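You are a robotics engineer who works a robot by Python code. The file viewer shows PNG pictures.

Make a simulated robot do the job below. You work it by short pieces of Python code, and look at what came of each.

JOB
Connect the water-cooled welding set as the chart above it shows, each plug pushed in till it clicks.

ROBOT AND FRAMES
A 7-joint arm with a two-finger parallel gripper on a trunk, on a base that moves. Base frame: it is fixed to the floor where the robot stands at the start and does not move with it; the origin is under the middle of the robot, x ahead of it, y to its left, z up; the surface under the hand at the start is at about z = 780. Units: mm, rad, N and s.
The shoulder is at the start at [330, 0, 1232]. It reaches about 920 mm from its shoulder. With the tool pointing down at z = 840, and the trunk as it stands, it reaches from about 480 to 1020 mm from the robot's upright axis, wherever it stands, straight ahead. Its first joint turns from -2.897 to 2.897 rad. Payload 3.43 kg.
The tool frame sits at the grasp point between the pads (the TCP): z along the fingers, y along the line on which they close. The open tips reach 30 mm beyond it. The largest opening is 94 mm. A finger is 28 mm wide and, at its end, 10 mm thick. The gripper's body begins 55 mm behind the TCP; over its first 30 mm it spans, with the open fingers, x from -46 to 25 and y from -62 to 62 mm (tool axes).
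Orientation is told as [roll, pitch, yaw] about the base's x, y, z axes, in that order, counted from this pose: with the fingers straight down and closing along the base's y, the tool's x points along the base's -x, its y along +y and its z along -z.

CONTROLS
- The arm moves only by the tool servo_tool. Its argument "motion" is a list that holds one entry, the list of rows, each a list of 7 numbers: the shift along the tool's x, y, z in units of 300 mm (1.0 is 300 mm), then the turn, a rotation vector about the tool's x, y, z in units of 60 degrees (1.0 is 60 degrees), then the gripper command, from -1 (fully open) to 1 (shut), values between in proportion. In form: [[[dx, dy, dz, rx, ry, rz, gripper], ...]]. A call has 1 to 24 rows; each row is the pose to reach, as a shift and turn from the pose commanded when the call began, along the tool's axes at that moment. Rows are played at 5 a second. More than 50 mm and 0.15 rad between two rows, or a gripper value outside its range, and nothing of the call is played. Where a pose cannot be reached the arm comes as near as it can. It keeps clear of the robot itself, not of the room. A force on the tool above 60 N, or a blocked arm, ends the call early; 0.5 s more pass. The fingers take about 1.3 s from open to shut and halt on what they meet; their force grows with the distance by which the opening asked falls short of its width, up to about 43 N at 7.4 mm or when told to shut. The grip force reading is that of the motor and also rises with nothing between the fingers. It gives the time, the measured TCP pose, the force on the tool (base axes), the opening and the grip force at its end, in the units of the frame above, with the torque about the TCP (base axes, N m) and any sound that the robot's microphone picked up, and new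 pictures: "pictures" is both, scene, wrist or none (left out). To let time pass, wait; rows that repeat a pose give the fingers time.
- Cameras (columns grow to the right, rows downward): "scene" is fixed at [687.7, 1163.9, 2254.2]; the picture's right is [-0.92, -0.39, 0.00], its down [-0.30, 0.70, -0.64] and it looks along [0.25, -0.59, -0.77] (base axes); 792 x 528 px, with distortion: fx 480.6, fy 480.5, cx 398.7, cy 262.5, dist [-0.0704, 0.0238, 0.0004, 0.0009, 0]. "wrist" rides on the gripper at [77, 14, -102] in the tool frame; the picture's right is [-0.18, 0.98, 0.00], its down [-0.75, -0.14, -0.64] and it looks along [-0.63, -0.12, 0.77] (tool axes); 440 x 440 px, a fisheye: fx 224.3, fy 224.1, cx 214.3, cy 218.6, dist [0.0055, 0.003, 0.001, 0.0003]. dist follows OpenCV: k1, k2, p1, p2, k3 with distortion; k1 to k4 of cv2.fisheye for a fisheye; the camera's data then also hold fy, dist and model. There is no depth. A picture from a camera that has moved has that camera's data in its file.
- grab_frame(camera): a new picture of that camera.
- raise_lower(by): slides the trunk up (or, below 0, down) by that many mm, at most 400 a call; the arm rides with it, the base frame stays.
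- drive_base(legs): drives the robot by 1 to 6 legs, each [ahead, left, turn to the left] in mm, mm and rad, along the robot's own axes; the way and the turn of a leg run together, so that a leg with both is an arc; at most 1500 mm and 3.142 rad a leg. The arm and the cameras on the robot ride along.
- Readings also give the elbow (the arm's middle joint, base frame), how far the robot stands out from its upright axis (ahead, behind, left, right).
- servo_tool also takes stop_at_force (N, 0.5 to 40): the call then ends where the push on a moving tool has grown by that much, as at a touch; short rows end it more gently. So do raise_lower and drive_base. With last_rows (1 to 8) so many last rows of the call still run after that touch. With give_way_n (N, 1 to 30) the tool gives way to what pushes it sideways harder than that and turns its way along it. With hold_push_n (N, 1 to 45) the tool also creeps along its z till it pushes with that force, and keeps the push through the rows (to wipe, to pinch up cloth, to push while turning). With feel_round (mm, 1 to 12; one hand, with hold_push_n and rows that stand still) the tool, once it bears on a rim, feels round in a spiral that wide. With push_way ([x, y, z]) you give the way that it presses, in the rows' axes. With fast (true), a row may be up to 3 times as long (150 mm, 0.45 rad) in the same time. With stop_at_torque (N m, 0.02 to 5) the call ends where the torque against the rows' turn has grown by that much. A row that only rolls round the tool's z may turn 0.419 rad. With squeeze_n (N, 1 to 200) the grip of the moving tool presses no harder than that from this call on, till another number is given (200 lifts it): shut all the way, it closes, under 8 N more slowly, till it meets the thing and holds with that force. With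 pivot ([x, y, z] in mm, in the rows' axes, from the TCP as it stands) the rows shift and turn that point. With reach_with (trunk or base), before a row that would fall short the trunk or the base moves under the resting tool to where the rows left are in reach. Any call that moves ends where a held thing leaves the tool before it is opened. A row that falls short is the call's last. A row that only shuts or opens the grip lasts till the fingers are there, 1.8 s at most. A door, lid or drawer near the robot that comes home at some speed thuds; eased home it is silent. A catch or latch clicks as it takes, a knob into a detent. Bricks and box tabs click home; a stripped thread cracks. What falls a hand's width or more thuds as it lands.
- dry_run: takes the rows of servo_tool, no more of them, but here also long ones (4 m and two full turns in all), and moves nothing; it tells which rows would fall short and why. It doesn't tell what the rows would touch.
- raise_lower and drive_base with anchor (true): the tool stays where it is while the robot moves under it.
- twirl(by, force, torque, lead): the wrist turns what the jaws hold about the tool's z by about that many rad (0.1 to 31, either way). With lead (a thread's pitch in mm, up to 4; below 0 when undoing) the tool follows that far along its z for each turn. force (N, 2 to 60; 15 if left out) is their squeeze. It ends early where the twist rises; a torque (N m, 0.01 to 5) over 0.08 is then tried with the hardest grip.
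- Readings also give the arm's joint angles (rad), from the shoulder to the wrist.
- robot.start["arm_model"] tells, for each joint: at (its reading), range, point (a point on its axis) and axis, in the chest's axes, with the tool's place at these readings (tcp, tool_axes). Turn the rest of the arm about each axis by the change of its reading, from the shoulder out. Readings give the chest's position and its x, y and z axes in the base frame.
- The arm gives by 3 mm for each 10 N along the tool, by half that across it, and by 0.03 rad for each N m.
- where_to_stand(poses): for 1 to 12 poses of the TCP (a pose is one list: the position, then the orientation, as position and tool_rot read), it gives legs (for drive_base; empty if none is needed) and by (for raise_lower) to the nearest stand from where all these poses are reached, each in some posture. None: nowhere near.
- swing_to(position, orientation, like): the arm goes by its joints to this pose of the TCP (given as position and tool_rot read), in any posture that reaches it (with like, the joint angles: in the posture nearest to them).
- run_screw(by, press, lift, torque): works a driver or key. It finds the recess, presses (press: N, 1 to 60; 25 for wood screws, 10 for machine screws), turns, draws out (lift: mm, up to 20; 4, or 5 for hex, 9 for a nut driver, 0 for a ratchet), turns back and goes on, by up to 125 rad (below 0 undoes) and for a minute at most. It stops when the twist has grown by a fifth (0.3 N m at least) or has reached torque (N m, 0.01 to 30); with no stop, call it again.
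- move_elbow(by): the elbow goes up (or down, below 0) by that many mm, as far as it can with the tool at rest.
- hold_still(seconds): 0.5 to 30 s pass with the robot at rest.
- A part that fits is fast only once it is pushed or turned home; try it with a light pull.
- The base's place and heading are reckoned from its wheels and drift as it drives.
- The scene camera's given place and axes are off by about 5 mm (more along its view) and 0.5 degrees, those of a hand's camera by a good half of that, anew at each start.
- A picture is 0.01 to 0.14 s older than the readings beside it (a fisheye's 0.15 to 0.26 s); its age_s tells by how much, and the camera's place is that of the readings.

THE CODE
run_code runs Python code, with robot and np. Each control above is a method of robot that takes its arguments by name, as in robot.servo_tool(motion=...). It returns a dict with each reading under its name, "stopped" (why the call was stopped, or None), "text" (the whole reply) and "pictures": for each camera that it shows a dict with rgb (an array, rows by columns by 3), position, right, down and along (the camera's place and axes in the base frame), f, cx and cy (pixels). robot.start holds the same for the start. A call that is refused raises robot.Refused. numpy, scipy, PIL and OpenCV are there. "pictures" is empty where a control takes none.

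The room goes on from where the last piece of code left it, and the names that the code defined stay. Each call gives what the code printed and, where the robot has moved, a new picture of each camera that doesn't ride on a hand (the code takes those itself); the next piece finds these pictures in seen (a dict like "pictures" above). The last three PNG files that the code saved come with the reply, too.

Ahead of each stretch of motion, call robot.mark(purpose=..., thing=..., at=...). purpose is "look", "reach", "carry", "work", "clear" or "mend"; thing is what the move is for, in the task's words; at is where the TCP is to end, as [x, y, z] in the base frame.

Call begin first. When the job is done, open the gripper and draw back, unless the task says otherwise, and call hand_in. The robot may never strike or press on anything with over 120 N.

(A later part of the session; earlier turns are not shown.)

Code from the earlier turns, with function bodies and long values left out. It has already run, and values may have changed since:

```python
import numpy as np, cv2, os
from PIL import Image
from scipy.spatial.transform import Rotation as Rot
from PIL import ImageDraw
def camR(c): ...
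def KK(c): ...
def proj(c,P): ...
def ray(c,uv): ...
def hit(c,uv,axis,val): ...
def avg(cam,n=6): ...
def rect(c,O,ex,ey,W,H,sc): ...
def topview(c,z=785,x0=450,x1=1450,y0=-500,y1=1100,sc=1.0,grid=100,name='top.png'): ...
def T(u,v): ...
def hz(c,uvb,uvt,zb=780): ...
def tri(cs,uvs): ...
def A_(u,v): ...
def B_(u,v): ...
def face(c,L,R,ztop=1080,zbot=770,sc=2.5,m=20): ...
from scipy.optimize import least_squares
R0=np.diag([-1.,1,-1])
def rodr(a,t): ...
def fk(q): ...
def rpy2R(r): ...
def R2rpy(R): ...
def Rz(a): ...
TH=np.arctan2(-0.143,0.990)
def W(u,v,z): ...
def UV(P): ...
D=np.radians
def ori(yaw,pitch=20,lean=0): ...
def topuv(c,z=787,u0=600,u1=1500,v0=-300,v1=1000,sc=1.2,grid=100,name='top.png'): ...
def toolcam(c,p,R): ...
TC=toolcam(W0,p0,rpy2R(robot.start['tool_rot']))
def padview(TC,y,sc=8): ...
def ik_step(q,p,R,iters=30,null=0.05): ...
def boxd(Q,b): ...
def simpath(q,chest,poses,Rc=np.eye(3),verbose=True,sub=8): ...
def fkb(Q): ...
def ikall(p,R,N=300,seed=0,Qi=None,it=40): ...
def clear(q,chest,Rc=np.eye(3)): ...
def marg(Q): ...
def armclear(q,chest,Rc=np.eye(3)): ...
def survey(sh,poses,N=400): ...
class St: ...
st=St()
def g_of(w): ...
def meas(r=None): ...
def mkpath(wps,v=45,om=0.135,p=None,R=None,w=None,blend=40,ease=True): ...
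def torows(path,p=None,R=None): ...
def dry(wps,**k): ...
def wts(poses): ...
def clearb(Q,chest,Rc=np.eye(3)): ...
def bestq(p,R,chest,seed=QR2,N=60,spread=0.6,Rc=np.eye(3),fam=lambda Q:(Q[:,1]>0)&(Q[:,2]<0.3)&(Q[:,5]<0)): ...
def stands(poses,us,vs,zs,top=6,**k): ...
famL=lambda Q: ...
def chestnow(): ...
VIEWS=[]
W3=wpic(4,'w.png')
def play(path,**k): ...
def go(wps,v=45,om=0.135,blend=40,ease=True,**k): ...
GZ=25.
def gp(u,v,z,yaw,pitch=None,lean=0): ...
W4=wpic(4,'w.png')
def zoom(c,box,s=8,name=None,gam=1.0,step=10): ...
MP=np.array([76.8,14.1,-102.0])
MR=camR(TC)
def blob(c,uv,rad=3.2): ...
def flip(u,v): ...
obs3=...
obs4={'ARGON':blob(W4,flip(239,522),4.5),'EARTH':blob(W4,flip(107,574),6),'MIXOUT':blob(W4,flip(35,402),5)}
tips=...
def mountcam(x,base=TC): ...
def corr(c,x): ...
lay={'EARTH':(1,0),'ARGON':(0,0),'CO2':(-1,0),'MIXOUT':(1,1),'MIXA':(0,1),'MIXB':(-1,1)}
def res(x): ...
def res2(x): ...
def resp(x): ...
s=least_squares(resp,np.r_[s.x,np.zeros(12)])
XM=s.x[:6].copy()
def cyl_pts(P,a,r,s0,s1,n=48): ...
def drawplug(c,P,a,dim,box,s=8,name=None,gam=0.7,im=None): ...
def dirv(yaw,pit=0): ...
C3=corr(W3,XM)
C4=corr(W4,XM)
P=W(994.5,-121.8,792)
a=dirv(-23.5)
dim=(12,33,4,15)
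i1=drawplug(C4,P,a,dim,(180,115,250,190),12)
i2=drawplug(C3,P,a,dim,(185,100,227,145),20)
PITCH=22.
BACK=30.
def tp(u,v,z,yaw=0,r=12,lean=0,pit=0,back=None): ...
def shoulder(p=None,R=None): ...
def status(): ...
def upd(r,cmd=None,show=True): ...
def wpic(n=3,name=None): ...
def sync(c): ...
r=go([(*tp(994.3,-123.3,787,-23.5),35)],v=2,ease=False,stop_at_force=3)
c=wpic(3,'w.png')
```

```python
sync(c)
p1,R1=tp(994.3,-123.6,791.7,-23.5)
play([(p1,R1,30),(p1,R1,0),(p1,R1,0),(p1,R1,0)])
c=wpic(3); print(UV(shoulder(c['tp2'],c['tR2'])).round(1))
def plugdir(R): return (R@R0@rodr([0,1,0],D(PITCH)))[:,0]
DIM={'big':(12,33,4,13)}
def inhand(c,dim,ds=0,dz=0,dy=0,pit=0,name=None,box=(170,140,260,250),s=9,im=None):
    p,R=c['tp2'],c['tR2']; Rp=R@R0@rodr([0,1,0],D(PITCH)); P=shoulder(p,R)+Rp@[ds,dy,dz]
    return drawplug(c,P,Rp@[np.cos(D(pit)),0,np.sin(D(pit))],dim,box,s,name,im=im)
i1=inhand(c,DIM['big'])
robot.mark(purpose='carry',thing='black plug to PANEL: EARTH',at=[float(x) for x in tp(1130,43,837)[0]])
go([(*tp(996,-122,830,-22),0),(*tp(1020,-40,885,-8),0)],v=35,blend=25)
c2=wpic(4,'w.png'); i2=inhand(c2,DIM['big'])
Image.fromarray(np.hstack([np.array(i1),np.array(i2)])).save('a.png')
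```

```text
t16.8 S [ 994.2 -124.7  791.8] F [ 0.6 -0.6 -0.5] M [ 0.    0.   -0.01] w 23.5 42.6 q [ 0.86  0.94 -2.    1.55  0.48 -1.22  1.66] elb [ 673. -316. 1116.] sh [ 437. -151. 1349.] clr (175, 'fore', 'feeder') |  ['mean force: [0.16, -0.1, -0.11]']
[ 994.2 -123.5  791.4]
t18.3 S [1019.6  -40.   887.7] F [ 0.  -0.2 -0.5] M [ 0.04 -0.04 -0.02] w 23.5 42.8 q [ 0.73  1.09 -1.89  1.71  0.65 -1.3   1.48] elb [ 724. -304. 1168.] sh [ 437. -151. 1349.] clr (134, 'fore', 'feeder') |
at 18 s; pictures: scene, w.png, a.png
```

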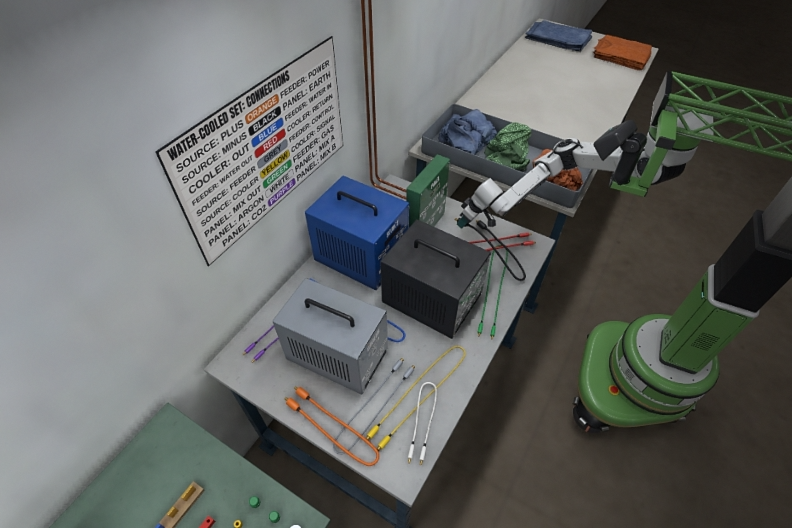

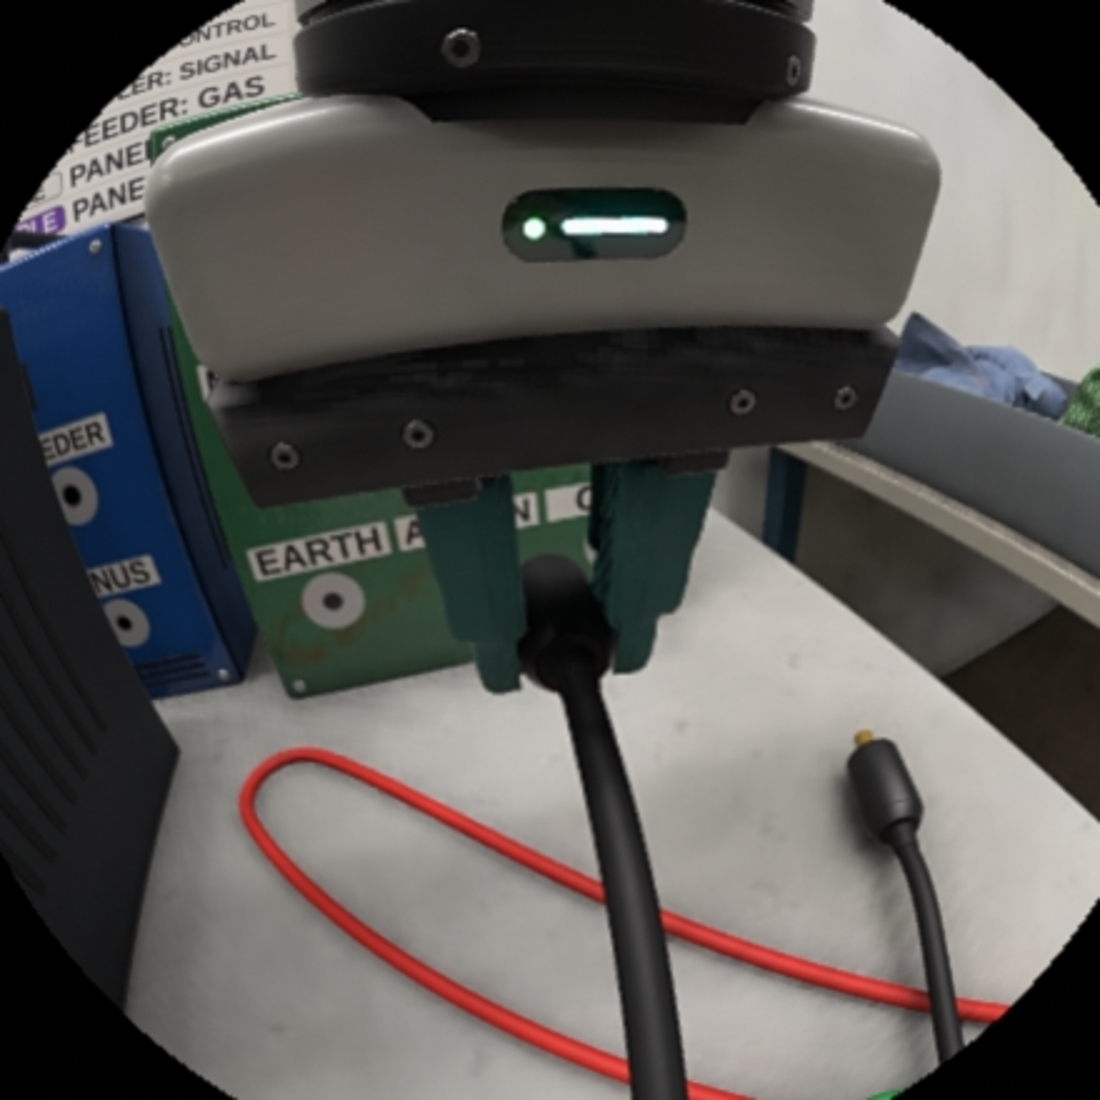

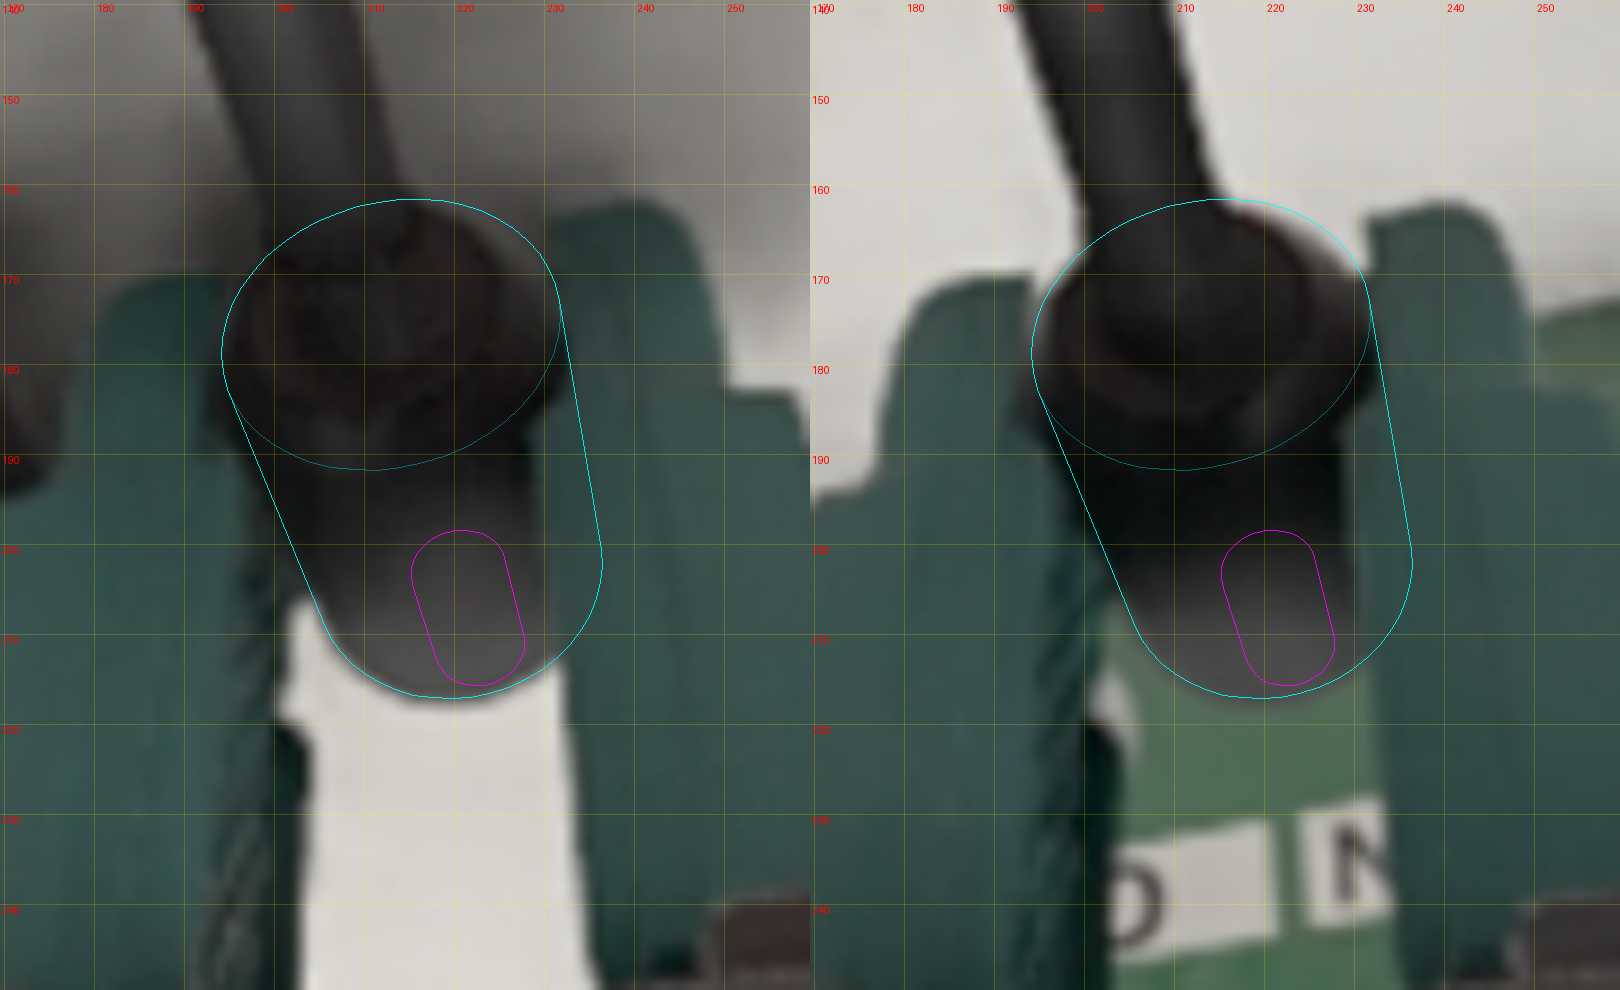

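```python
LAY={'panel':{'EARTH':(75,0),'ARGON':(0,0),'CO2':(-75,0),'MIX OUT':(75,90),'MIX A':(0,90),'MIX B':(-75,90)},
     'source':{'PLUS':(60,0),'MINUS':(-60,0),'COOLER':(60,80),'FEEDER':(-60,80)},
     'feeder':{'WATER IN':(75,0),'WATER OUT':(0,0),'POWER':(-75,0),'GAS':(50,80),'CONTROL':(-50,80)},
     'cooler':{'OUT':(50,0),'RETURN':(-50,0),'SIGNAL':(0,80)}}
FACE={'panel':[1130,-31.6,837,0.],'source':[1155,243,837,0.],'feeder':[802,288,837,-1.],'cooler':[972,648,837,5.]}
def sock(unit,name,F=None):
    F=FACE[unit] if F is None else F; a,b=LAY[unit][name]; y=D(F[3]); return np.array([F[0]-a*np.sin(y),F[1]+a*np.cos(y),F[2]+b])
def findhole(c,P,yaw,search=9,sc=3):
    H=search+14; ey=-W(-np.sin(D(yaw)),np.cos(D(yaw)),0); ez=np.array([0,0,-1.]); O=P-H*ey-H*ez
    uv=proj(c,P)
    if np.hypot(uv[0]-220,uv[1]-220)>232 or uv.min()<6 or uv.max()>433: return None
    g=rect(c,O,ey,ez,2*H,2*H,sc).astype(np.float32); gm=g.min(2)
    yy,xx=np.mgrid[-13*sc:13*sc+1,-13*sc:13*sc+1]/sc; d=np.hypot(xx,yy); best=None
    for rh in (3,4.2,5.5):
        t=np.clip((d-rh)/2+.5,0,1).astype(np.float32); m=(d<10.5).astype(np.float32)
        s=np.nan_to_num(cv2.matchTemplate(gm,t,cv2.TM_CCOEFF_NORMED,mask=m),posinf=0,neginf=0); j,i=np.unravel_index(s.argmax(),s.shape)
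        if best is None or s[j,i]>best[0]: best=(s[j,i],i/sc+13,j/sc+13,rh)
    if best[0]<0.8: return None
    x,y,rh=best[1:]; Y,X=np.mgrid[:gm.shape[0],:gm.shape[1]]/sc
    for k in range(4):
        d=np.hypot(X-x,Y-y); ring=gm[(d>rh+3.5)&(d<rh+6)]; bg=np.median(ring); w=np.clip(bg*0.9-gm,0,None)*(d<rh+3.5); x,y=(w*X).sum()/w.sum(),(w*Y).sum()/w.sum()
    if ring.std()>0.16*bg: return None
    return proj(c,O+x*ey+y*ez),best[0],rh
def fitface(unit,views,search=9,yawsig=2.,zsig=3.,zprior=None,names=None,upd=True,usig=20):
    F0=np.array(FACE[unit],float); obs=[]
    for i,c in enumerate(views):
        for n in (names or LAY[unit]):
            h=findhole(c,W(*sock(unit,n)),F0[3],search)
            if h: obs.append((i,n,h[0]))
    if not obs: print('no holes seen'); return
    def f(x):
        out=[(x[0]-F0[0])/usig,(x[1]-F0[1])/20,(x[2]-(zprior or F0[2]))/zsig,(x[3]-F0[3])/yawsig]; cs=[]
        for i,c in enumerate(views):
            e=x[4+6*i:10+6*i]; cc=dict(c); cc['position']=c['position']+e[:3]
            for k in('right','down','along'): cc[k]=Rot.from_rotvec(e[3:]).apply(c[k])
            out+=list(e[:3]/0.7)+list(e[3:]/0.002); cs.append(cc)
        for i,n,uv in obs: out+=list((proj(cs[i],W(*sock(unit,n,x[:4])))-uv)/0.25)
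        return np.array(out)
    s=least_squares(f,np.r_[F0,np.zeros(6*len(views))]); sd=np.sqrt(np.diag(np.linalg.inv(s.jac.T@s.jac)))[:4]
    print(unit,s.x[:4].round(1),'sd',sd.round(1),'chi',(s.fun**2).sum().round(1),[(i,n) for i,n,_ in obs])
    if upd: FACE[unit]=list(s.x[:4])
    return obs
VIEWS[2]=dict(C3,tp=W3['tp'],tR=W3['tR']); VIEWS[3]=C4
o=fitface('panel',VIEWS[2:],zsig=10)
o2=fitface('source',[VIEWS[-1]],search=16)
# joint refit of the mount
RAW=VIEWS[2:]
def resq(x):
    xm=XM+x[:6]; m=mountcam(xm); out=[]
    for uv,sx,y in tips+[((231.2,163.6),1,11.75),((194.3,170.2),1,-11.75)]: out+=list((proj(m,[sx*x[6],y+np.sign(y)*x[7],30+x[8]])-uv)/0.5)
    out+=list(xm[:3]/2)+list(xm[3:6]/0.005)+[(x[6]-13.5)/1,x[7]/0.5,x[8]/0.5]; cs=[]
    for i,c in enumerate(RAW):
        e=x[13+6*i:19+6*i]; Rt=Rot.from_rotvec(e[3:]).as_matrix()@Rot.from_matrix([c['tR2'],c['tR']]).mean().as_matrix(); pt=(c['tp2']+c['tp'])/2+e[:3]; cc=dict(c); cc['position']=pt+Rt@m['position']
        for k in('right','down','along'): cc[k]=Rt@m[k]
        out+=list(e[:3]/0.6)+list(e[3:]/0.0015); cs.append(cc)
    for i,n,uv in o: out+=list((proj(cs[i],W(*sock('panel',n,x[9:13])))-uv)/0.2)
    return np.array(out)
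s=least_squares(resq,np.r_[np.zeros(6),13,0.5,0,FACE['panel'],np.zeros(6*len(RAW))]); print(s.x[:13].round(3),(s.fun**2).sum(),np.sqrt(np.diag(np.linalg.inv(s.jac.T@s.jac)))[:13].round(3)); print(s.fun[:14].round(1))
for c in RAW: print((c['tp2']-c['tp']).round(1))
```

```text
panel [1129.5  -31.2  838.1   -0.3] sd [0.8 0.4 0.5 0.4] chi 4.2 [(0, 'ARGON'), (0, 'CO2'), (0, 'MIX A'), (0, 'MIX B'), (1, 'EARTH'), (1, 'ARGON'), (1, 'MIX OUT'), (1, 'MIX A'), (2, 'EARTH'), (2, 'ARGON'), (3, 'EARTH'), (3, 'ARGON'), (4, 'EARTH')]
source [1157.6  241.8  837.1    0. ] sd [6.3 4.2 2.8 2. ] chi 0.0 [(0, 'MINUS')]
[   0.275    0.1     -0.226    0.       0.001    0.      12.955    0.624    0.128 1129.007  -31.15   838.56    -0.225] 20.61087719028686 [0.669 0.474 0.963 0.003 0.003 0.002 0.201 0.211 0.487 1.029 0.773 0.99  0.429]
[ 0.4  0.5 -1.  -0.2  1.2  0.4 -0.8  0.7  1.   0.3 -0.6 -0.3 -0.  -1.4]
[ 1.  -0.5 -0.4]
[ 0.  -0.6 -2.2]
[0.9 0.4 0.3]
[ 0.2  1.2 -0.4]
[-0.6  0.1  0.1]
at 18 s; pictures: none, as the robot has not moved
```

```python
def sp(unit,name,d,lean=0,dy=0,dz=0,pit=0):
    "pose with the plug's shoulder d mm before the socket"
    s=sock(unit,name); y=FACE[unit][3]; a=np.array([np.cos(D(y)),np.sin(D(y)),0]); b=np.array([-a[1],a[0],0])
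    return tp(*(s-d*a+dy*b+[0,0,dz]),yaw=y,r=st.rad,lean=lean,pit=pit)
def drawsock(im,c,unit,name,box,s):
    d=ImageDraw.Draw(im,'RGBA')
    for r in (16,3):
        A,_=cyl_pts(W(*sock(unit,name)),dirv(FACE[unit][3]),r,0,0); a2=(proj(c,A)-box[:2]+.5)*s; d.line([tuple(x) for x in np.r_[a2,a2[:1]]],fill=(255,255,0,200))
def offs(c,unit,name):
    "shoulder of the nominal plug relative to the socket: before, left, up"
    p=(c['tp2']+c['tp'])/2; R=Rot.from_matrix([c['tR2'],c['tR']]).mean().as_matrix(); S=UV(shoulder(p,R))-sock(unit,name); y=D(FACE[unit][3]); a=UV(plugdir(R))
    return np.array([-(S[0]*np.cos(y)+S[1]*np.sin(y)),-S[0]*np.sin(y)+S[1]*np.cos(y),S[2]]), np.degrees([np.arctan2(a[1],a[0])-y,np.arcsin(a[2])])
def check(unit,name,dim,**k):
    c=wpic(4,'w.png'); box=(170,140,270,260); im=inhand(c,dim,box=box,**k); drawsock(im,c,unit,name,box,9); im.save('a.png'); o,a=offs(c,unit,name); print('before,left,up',o.round(1),'yaw,pitch',a.round(1)); return c
go([(*sp('panel','EARTH',45),0),(*sp('panel','EARTH',22),0)],v=35,blend=20)
c=check('panel','EARTH',DIM['big'])
```

```text
t20.1 S [1108.8   44.1  839.4] F [ 0.8  1.  -0.9] M [ 0.02 -0.04 -0.02] w 23.5 43.1 q [ 0.31  1.09 -1.8   1.09  0.83 -1.    1.23] elb [ 762. -173. 1170.] sh [ 436. -152. 1347.] clr (47, 'fore', 'feeder') |  
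before,left,up [21.5  0.4  0.8] yaw,pitch [-0.3 -0.1]
at 20 s; pictures: scene, w.png, a.png
```

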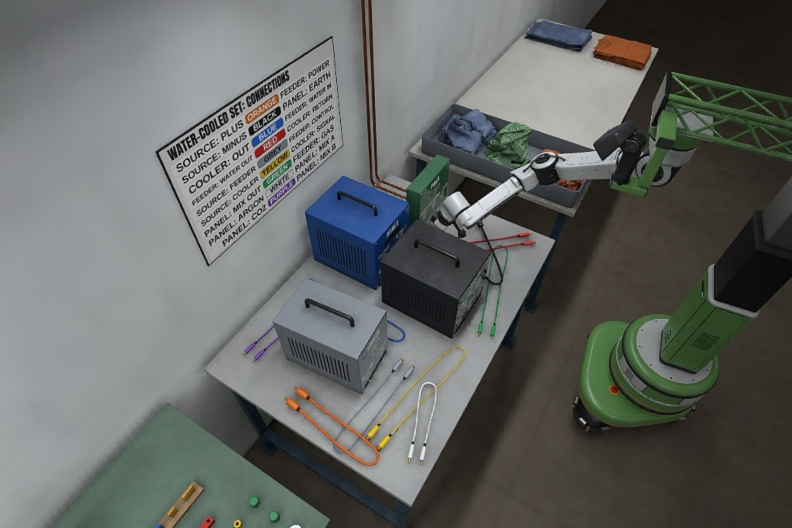

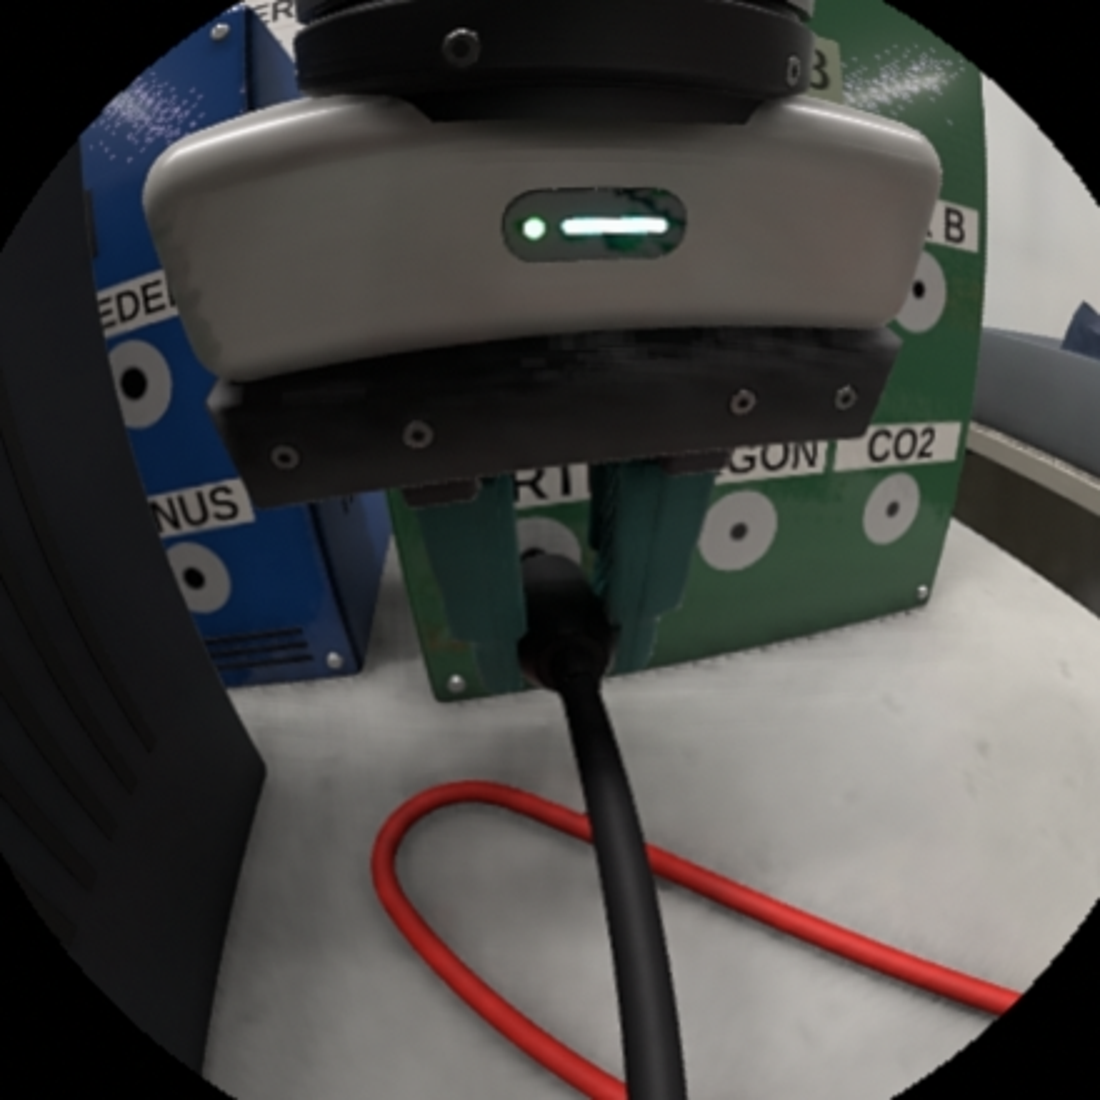

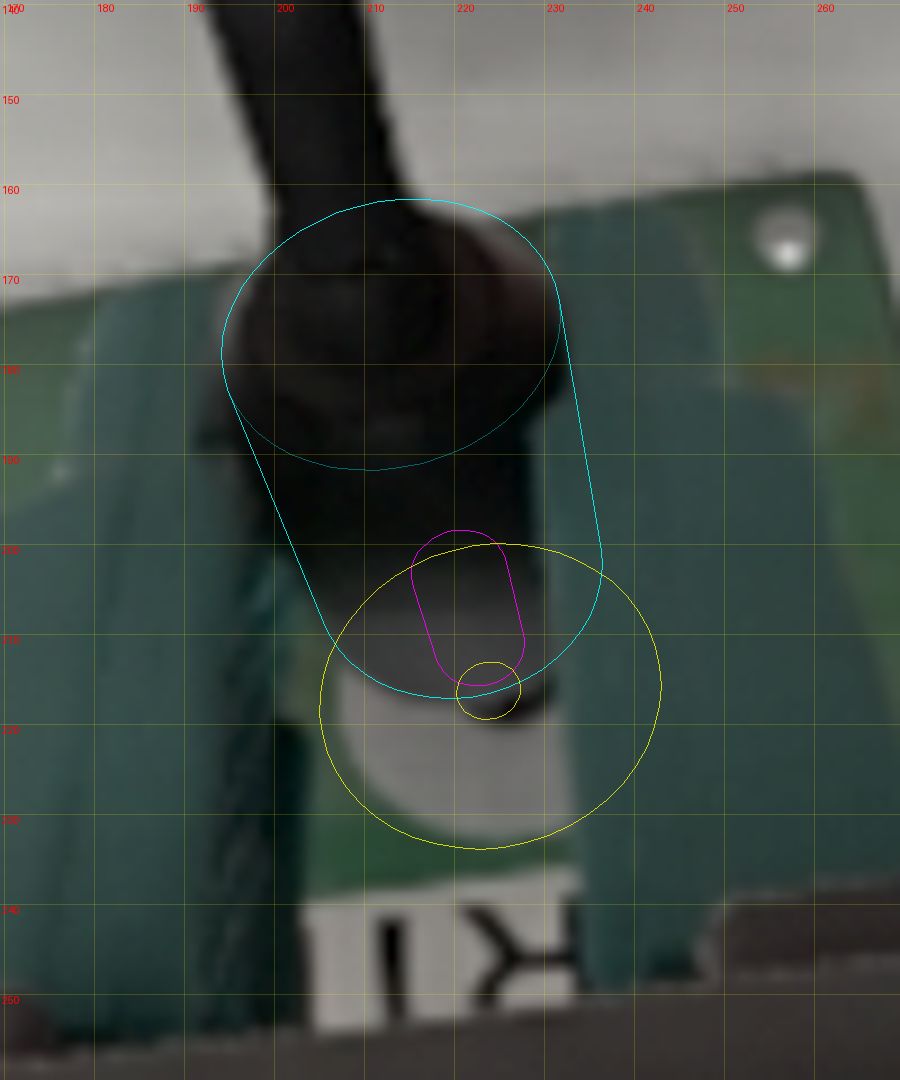

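```python
def gapmask(c,dim,uv):
    "true where a pixel looks through the finger gap past the held plug"
    p,R=c['tp2'],c['tR2']; o=R.T@(c['position']-p); r=ray(c,uv)@R; hw=c['w']/2+0.2; ok=np.ones(len(r),bool)
    for x in (14,0,-14):
        t=(x-o[0])/r[:,0]; y=o[1]+t*r[:,1]; z=o[2]+t*r[:,2]; ok&=((abs(y)<hw-0.6)|(z>32)|(abs(y)>hw+24))&(z>-44+ (0 if x==14 else -20))
    ok&=uv[:,1]<251-(uv[:,0]-215)*0.11
    P=shoulder(p,R); a=plugdir(R)
    for rr,s0,s1 in[(dim[0]+1.3,-dim[1]-15,1),(dim[2]+1.2,0,dim[3]+1.5)]:
        A,B=cyl_pts(P,a,rr,s0,s1); h=cv2.convexHull(np.r_[proj(c,A),proj(c,B)].astype(np.float32))
        ok&=np.array([cv2.pointPolygonTest(h,(float(x),float(y)),False)<0 for x,y in uv])
    return ok
RING=16.
def ringedges(c,unit,name,dim,F=None):
    P=W(*sock(unit,name,F)); y=FACE[unit][3]; ey=W(-np.sin(D(y)),np.cos(D(y)),0); ez=np.array([0,0,1.]); g=c['rgb'].astype(np.float32).min(2); out=[]
    rs=np.arange(12.5,19.01,0.25)
    for t in np.linspace(0,2*np.pi,60,endpoint=False):
        X=P+rs[:,None]*(np.cos(t)*ey+np.sin(t)*ez); uv=proj(c,X)
        if uv.min()<2 or uv.max()>437 or not gapmask(c,dim,uv[[0,13,-1]]).all(): continue
        pr=cv2.remap(g,uv[:,:1].astype(np.float32),uv[:,1:].astype(np.float32),cv2.INTER_CUBIC)[:,0]; d=-np.gradient(pr); i=d.argmax()
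        if pr[:3].mean()-pr[i:].min()<12 or i<2 or i>len(rs)-3: continue
        w=np.clip(d-0.5*d[i],0,None)*(abs(np.arange(len(rs))-i)<7); out.append((w[:,None]*uv).sum(0)/w.sum())
    return np.array(out)
def rel(c,unit,name,dim,search=6,sig=1.2,ys=0.4):
    F0=np.array(FACE[unit],float); obs=[]
    for n in LAY[unit]:
        h=findhole(c,W(*sock(unit,n)),F0[3],search)
        if h and n!=name: obs.append((n,h[0]))
    F=F0
    for it in range(2):
        E=ringedges(c,unit,name,dim,F)
        def f(x):
            out=list((x[:3]-F0[:3])/sig)+[(x[3]-F0[3])/ys]
            for n,uv in obs: out+=list((proj(c,W(*sock(unit,n,x)))-uv)/0.35)
            if len(E):
                P=W(*sock(unit,name,x)); a=dirv(x[3]); r=ray(c,E); X=c['position']+r*(((P-c['position'])@a)/(r@a))[:,None]
                out+=list((np.linalg.norm(X-P,axis=1)-RING)/0.5)
            return np.array(out)
        s=least_squares(f,F,loss='soft_l1'); F=s.x
    S=UV(shoulder(c['tp2'],c['tR2']))-sock(unit,name,F); y=D(F[3]); a=UV(plugdir(c['tR2']))
    o=np.array([-(S[0]*np.cos(y)+S[1]*np.sin(y)),-S[0]*np.sin(y)+S[1]*np.cos(y),S[2]])
    print('rel: before,left,up',o.round(1),'yaw,pitch',np.degrees([np.arctan2(a[1],a[0])-y,np.arcsin(a[2])]).round(1),'face',F.round(1),[n for n,_ in obs],len(E),'edge pts, chi',(s.fun**2).sum().round(1))
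    keep=FACE[unit]; FACE[unit]=F; box=(170,140,270,260); im=inhand(c,dim,box=box); drawsock(im,c,unit,name,box,9); FACE[unit]=keep
    d=ImageDraw.Draw(im)
    for e in E: x=(e-box[:2]+.5)*9; d.ellipse([x[0]-2,x[1]-2,x[0]+2,x[1]+2],fill=(255,0,0))
    im.save('a.png'); return o,F
# ring radius from a free socket
E=ringedges(c,'panel','CO2',DIM['big']); P=hit(c,findhole(c,W(*sock('panel','CO2')),0)[0],0,W(*sock('panel','CO2'))[0]); a=dirv(0); r=ray(c,E); X=c['position']+r*(((P-c['position'])@a)/(r@a))[:,None]; print('ring',np.linalg.norm(X-P,axis=1).mean(),len(E))
o,F=rel(c,'panel','EARTH',DIM['big'])
```

```text
ring 16.054066150380223 51
rel: before,left,up [21.9 -1.3  1. ] yaw,pitch [-0.6 -0.1] face [1129.9  -29.3  837.4    0. ] ['ARGON', 'CO2', 'MIX B'] 18 edge pts, chi 10.1
at 20 s; pictures: a.png
```

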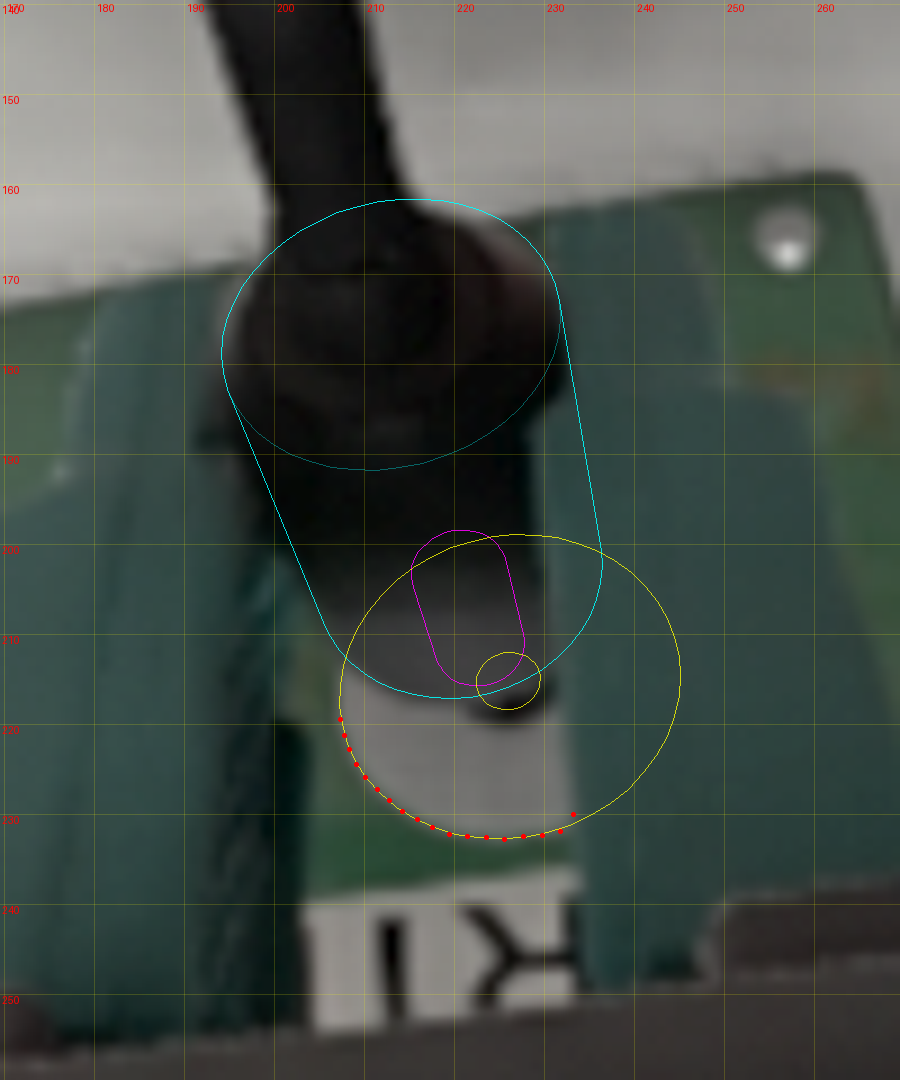

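```python
def push(unit,o,dist,force=15,step=2.,w=0,lead=5.,**k):
    y=FACE[unit][3]; a=dirv(y); b=dirv(y+90); p=st.p-o[1]*b-np.array([0,0,o[2]]); R=st.R
    ds=np.r_[lead*0.5,lead,np.arange(lead+step,dist+step-1e-6,step)] if lead else np.arange(step,dist+step-1e-6,step)
    return play([(p+a*min(d,dist),R,w) for d in ds],stop_at_force=force,**k)
robot.mark(purpose='work',thing='push the black plug into PANEL: EARTH',at=[float(x) for x in sp('panel','EARTH',0)[0]])
r=push('panel',[0,-1.3,1.2],25,force=15); print(r['text'])
c=check('panel','EARTH',DIM['big'])
```

```text
t21.9 S [1113.    43.9  836.5] F [-4.1  0.2  0.1] M [ 0.   -0.02 -0.02] w 23.5 42.8 q [ 0.29  1.09 -1.79  1.04  0.84 -1.    1.21] elb [ 764. -165. 1166.] sh [ 436. -152. 1347.] clr (44, 'fore', 'feeder') | stopped in row 6: the force on the tool changed by as much as was asked; the commanded pose now lies on the row's line, as far along as the tool got ["stopped in row 6: the force on the tool changed by as much as was asked; the commanded pose now lies on the row's line, as far along as the tool got"]
time_s: 21.9
position: [1078.3, -111.1, 859.2]
tool_rot: [-0.004, -0.381, -0.15]
contact_force: [-4.0, 0.8, 0.1]
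ft_torque: [0.0, -0.02, -0.02]
grip_width: 23.5
finger_force: 42.8
joint angles: [0.291, 1.091, -1.789, 1.045, 0.843, -0.997, 1.21]
elbow: [732.3, -272.9, 1165.6]
joints allow a turn about the tool's z of: [2.094, -4.538]
trunk travel left (down, up): [-542.0, 68.0]
robot x, y, heading: [80.0, -210.1, -0.002]
stands out: [1023.0, 450.0, 348.0, 348.0]
chest position: [410.1, -213.0, 1347.3]
chest axes: [[1.0, -0.0051, -0.0002], [0.0051, 1.0, 0.0], [0.0002, 0.0, 1.0]]
stopped in row 6: the force on the tool changed by as much as was asked; the commanded pose now lies on the row's line, as far along as the tool got
before,left,up [16.9  0.6 -1.6] yaw,pitch [-0.2 -0.2]
at 22 s; pictures: scene, w.png, a.png
```

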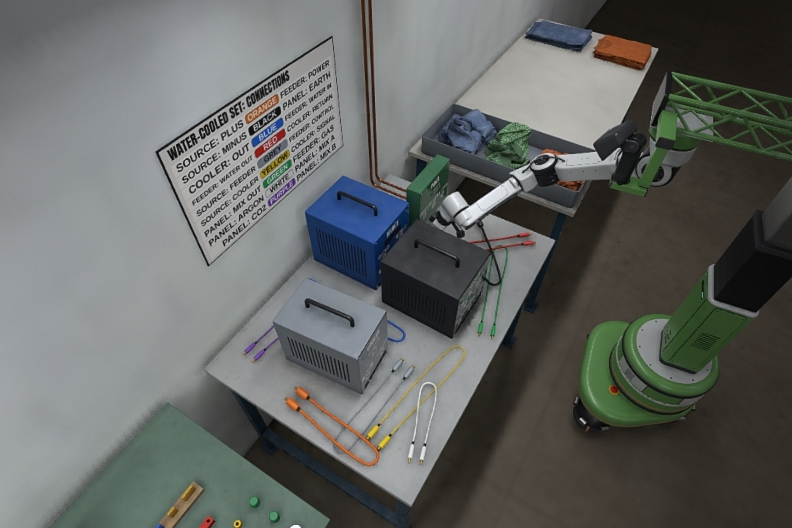

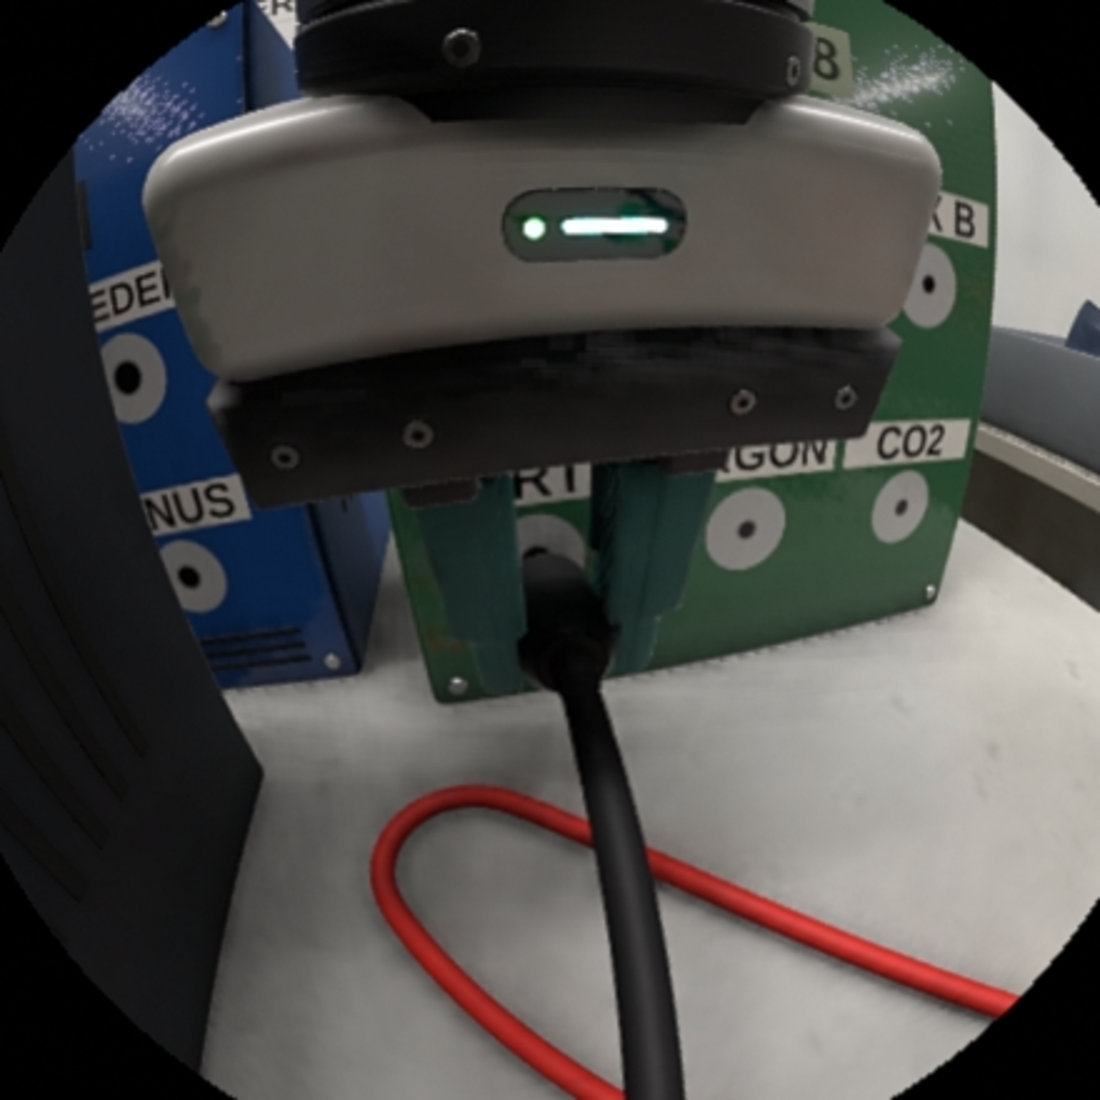

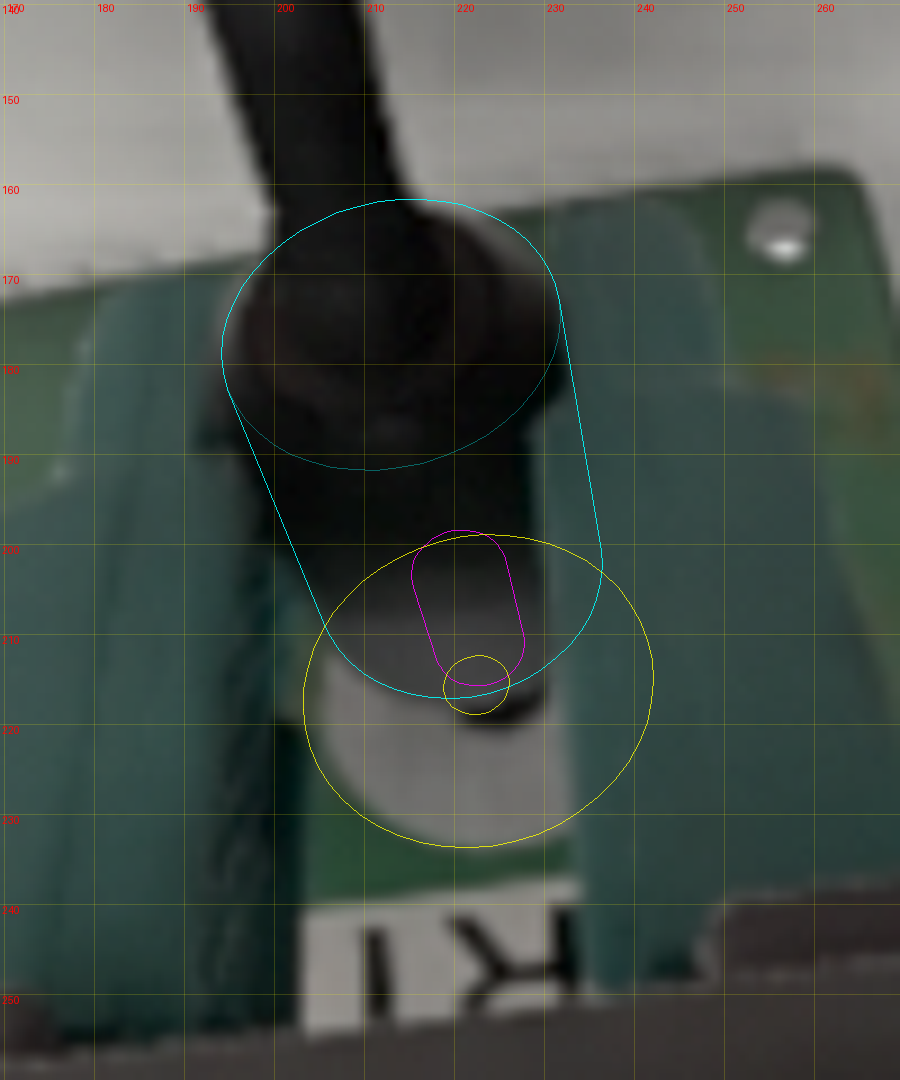

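```python
o,F=rel(c,'panel','EARTH',DIM['big'])
r=upd(robot.hold_still(seconds=0.8)); print(r['text'])
# pin length of the other black plug and of the orange ones
cc=VIEWS[6]; i1=drawplug(cc,W(976.5,-158.5,792),dirv(-23),(12,33,4,16),(60,90,120,160),13)
c3=VIEWS[2]; i2=drawplug(c3,W(976.5,-158.5,792),dirv(-23),(12,33,4,16),(165,100,200,146),20)
Image.fromarray(np.hstack([np.array(i1),np.array(i2)[:910]])).save('b.png')
```

```text
rel: before,left,up [17.8 -0.4 -1.5] yaw,pitch [-0.5 -0.2] face [1130.6  -29.6  838.    -0.1] ['ARGON', 'CO2', 'MIX B'] 17 edge pts, chi 17.5
t22.7 S [1113.1   43.9  836.6] F [-2.7 -0.3 -1.1] M [ 0.    0.04 -0.04] w 23.5 42.6 q [ 0.29  1.09 -1.79  1.04  0.84 -1.    1.21] elb [ 764. -165. 1166.] sh [ 436. -152. 1347.] clr (45, 'fore', 'feeder') |  ['mean force: [-3.08, -0.11, -0.81]']
time_s: 22.7
position: [1078.3, -111.1, 859.2]
tool_rot: [-0.004, -0.383, -0.148]
contact_force: [-2.7, 0.1, -1.1]
mean force: [-3.08, -0.11, -0.81]
ft_torque: [0.01, 0.04, -0.04]
grip_width: 23.5
finger_force: 42.6
joint angles: [0.291, 1.091, -1.789, 1.044, 0.843, -0.995, 1.21]
elbow: [732.3, -272.9, 1165.6]
trunk travel left (down, up): [-542.0, 68.0]
robot x, y, heading: [79.8, -210.2, -0.002]
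stands out: [1023.0, 450.0, 348.0, 348.0]
chest position: [409.9, -213.0, 1347.3]
chest axes: [[1.0, -0.0051, -0.0002], [0.0051, 1.0, 0.0], [0.0002, 0.0, 1.0]]
at 23 s; pictures: scene, a.png, b.png
```

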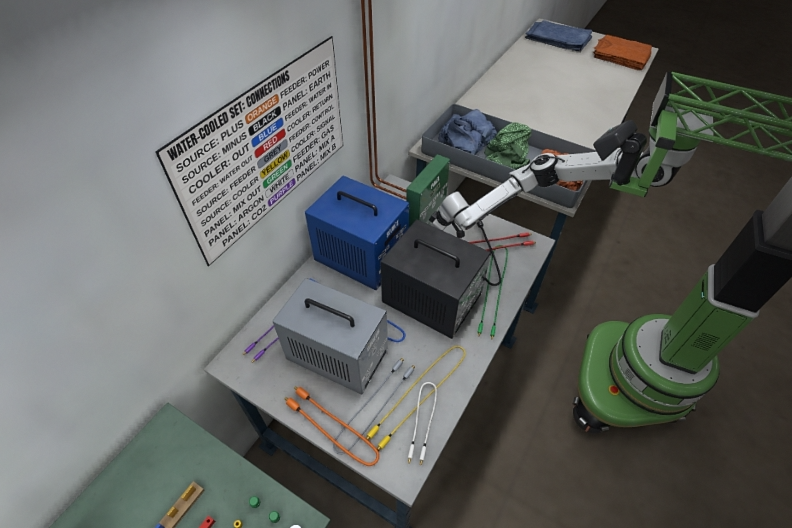

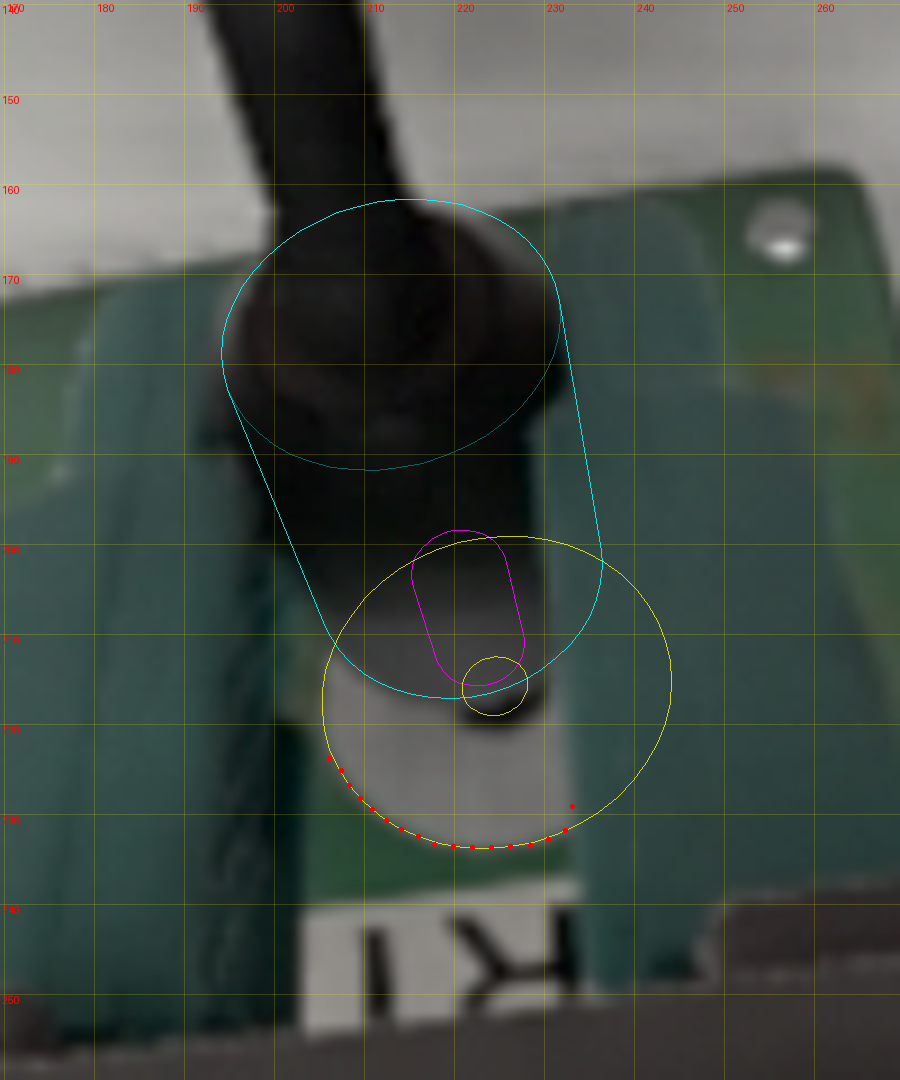

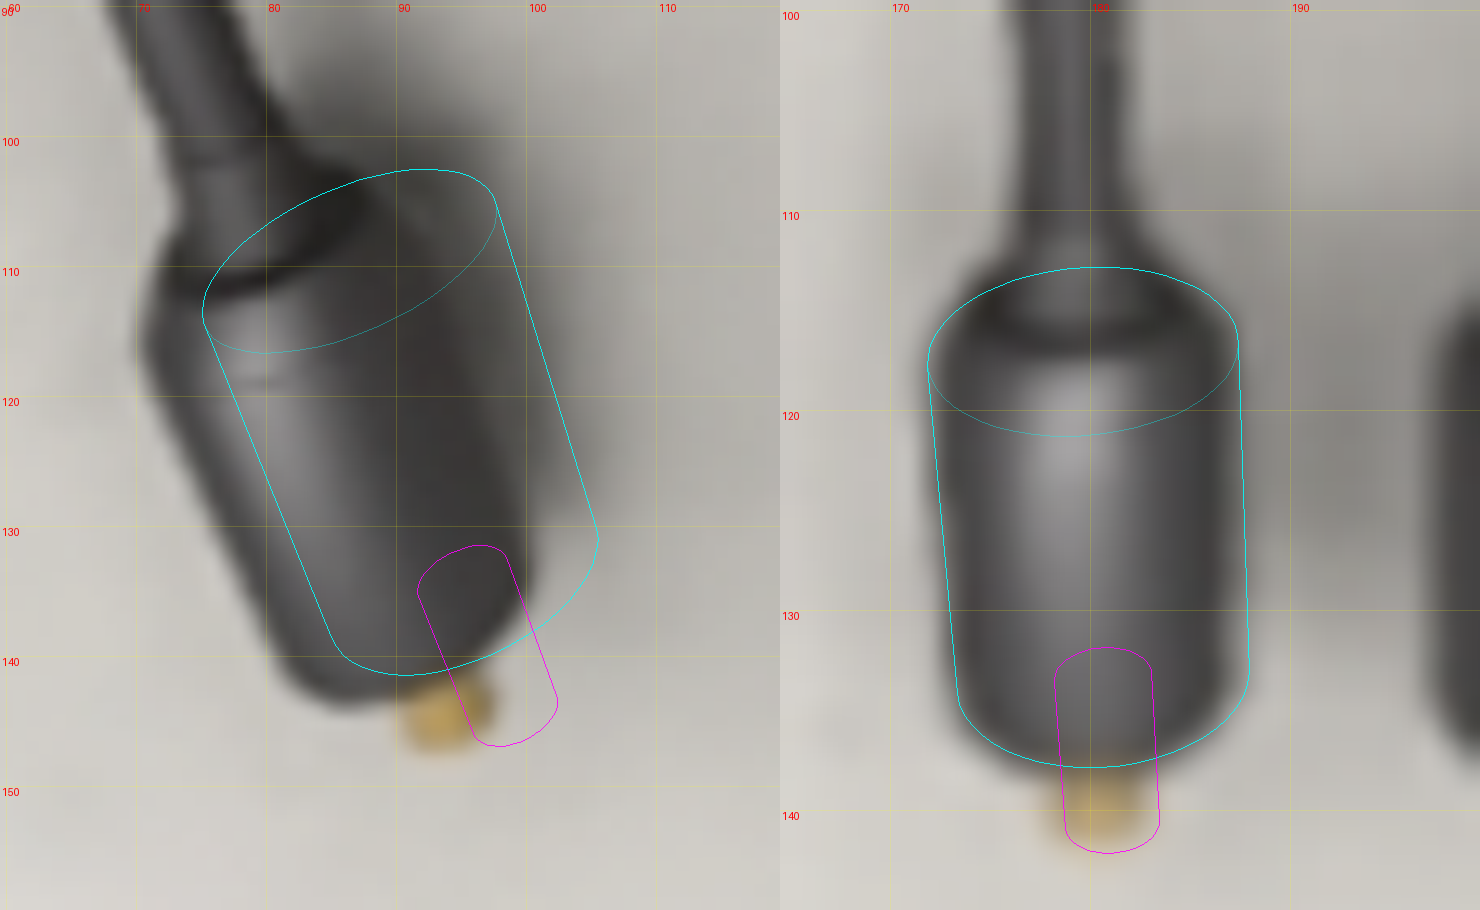

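```python
sync(c); a=dirv(0); b=dirv(90); p=st.p+0.4*b+[0,0,1.5]; R=st.R
r=play([(p-1.5*a,R,0),(p-1.0*a,R,0)]+[(p+a*d,R,0) for d in np.arange(1,21,1.5)],stop_at_force=18)
c=check('panel','EARTH',DIM['big']); o,F=rel(c,'panel','EARTH',DIM['big'])
```

```text
t24.9 S [1113.    45.5  836.8] F [-4.2 -0.  -0.7] M [0.02 0.04 0.01] w 23.5 42.9 q [ 0.29  1.09 -1.78  1.04  0.86 -1.    1.2 ] elb [ 763. -164. 1170.] sh [ 436. -152. 1347.] clr (43, 'fore', 'feeder') | stopped in row 9: the force on the tool changed by as much as was asked; the commanded pose now lies on the row's line, as far along as the tool got ["stopped in row 9: the force on the tool changed by as much as was asked; the commanded pose now lies on the row's line, as far along as the tool got"]
before,left,up [17.   0.9 -1. ] yaw,pitch [-0.4 -0.8]
rel: before,left,up [17.7  0.3 -0.7] yaw,pitch [-0.6 -0.8] face [1130.3  -31.3  838.    -0.1] ['ARGON', 'CO2', 'MIX B'] 16 edge pts, chi 3.3
at 25 s; pictures: scene, w.png, a.png
```

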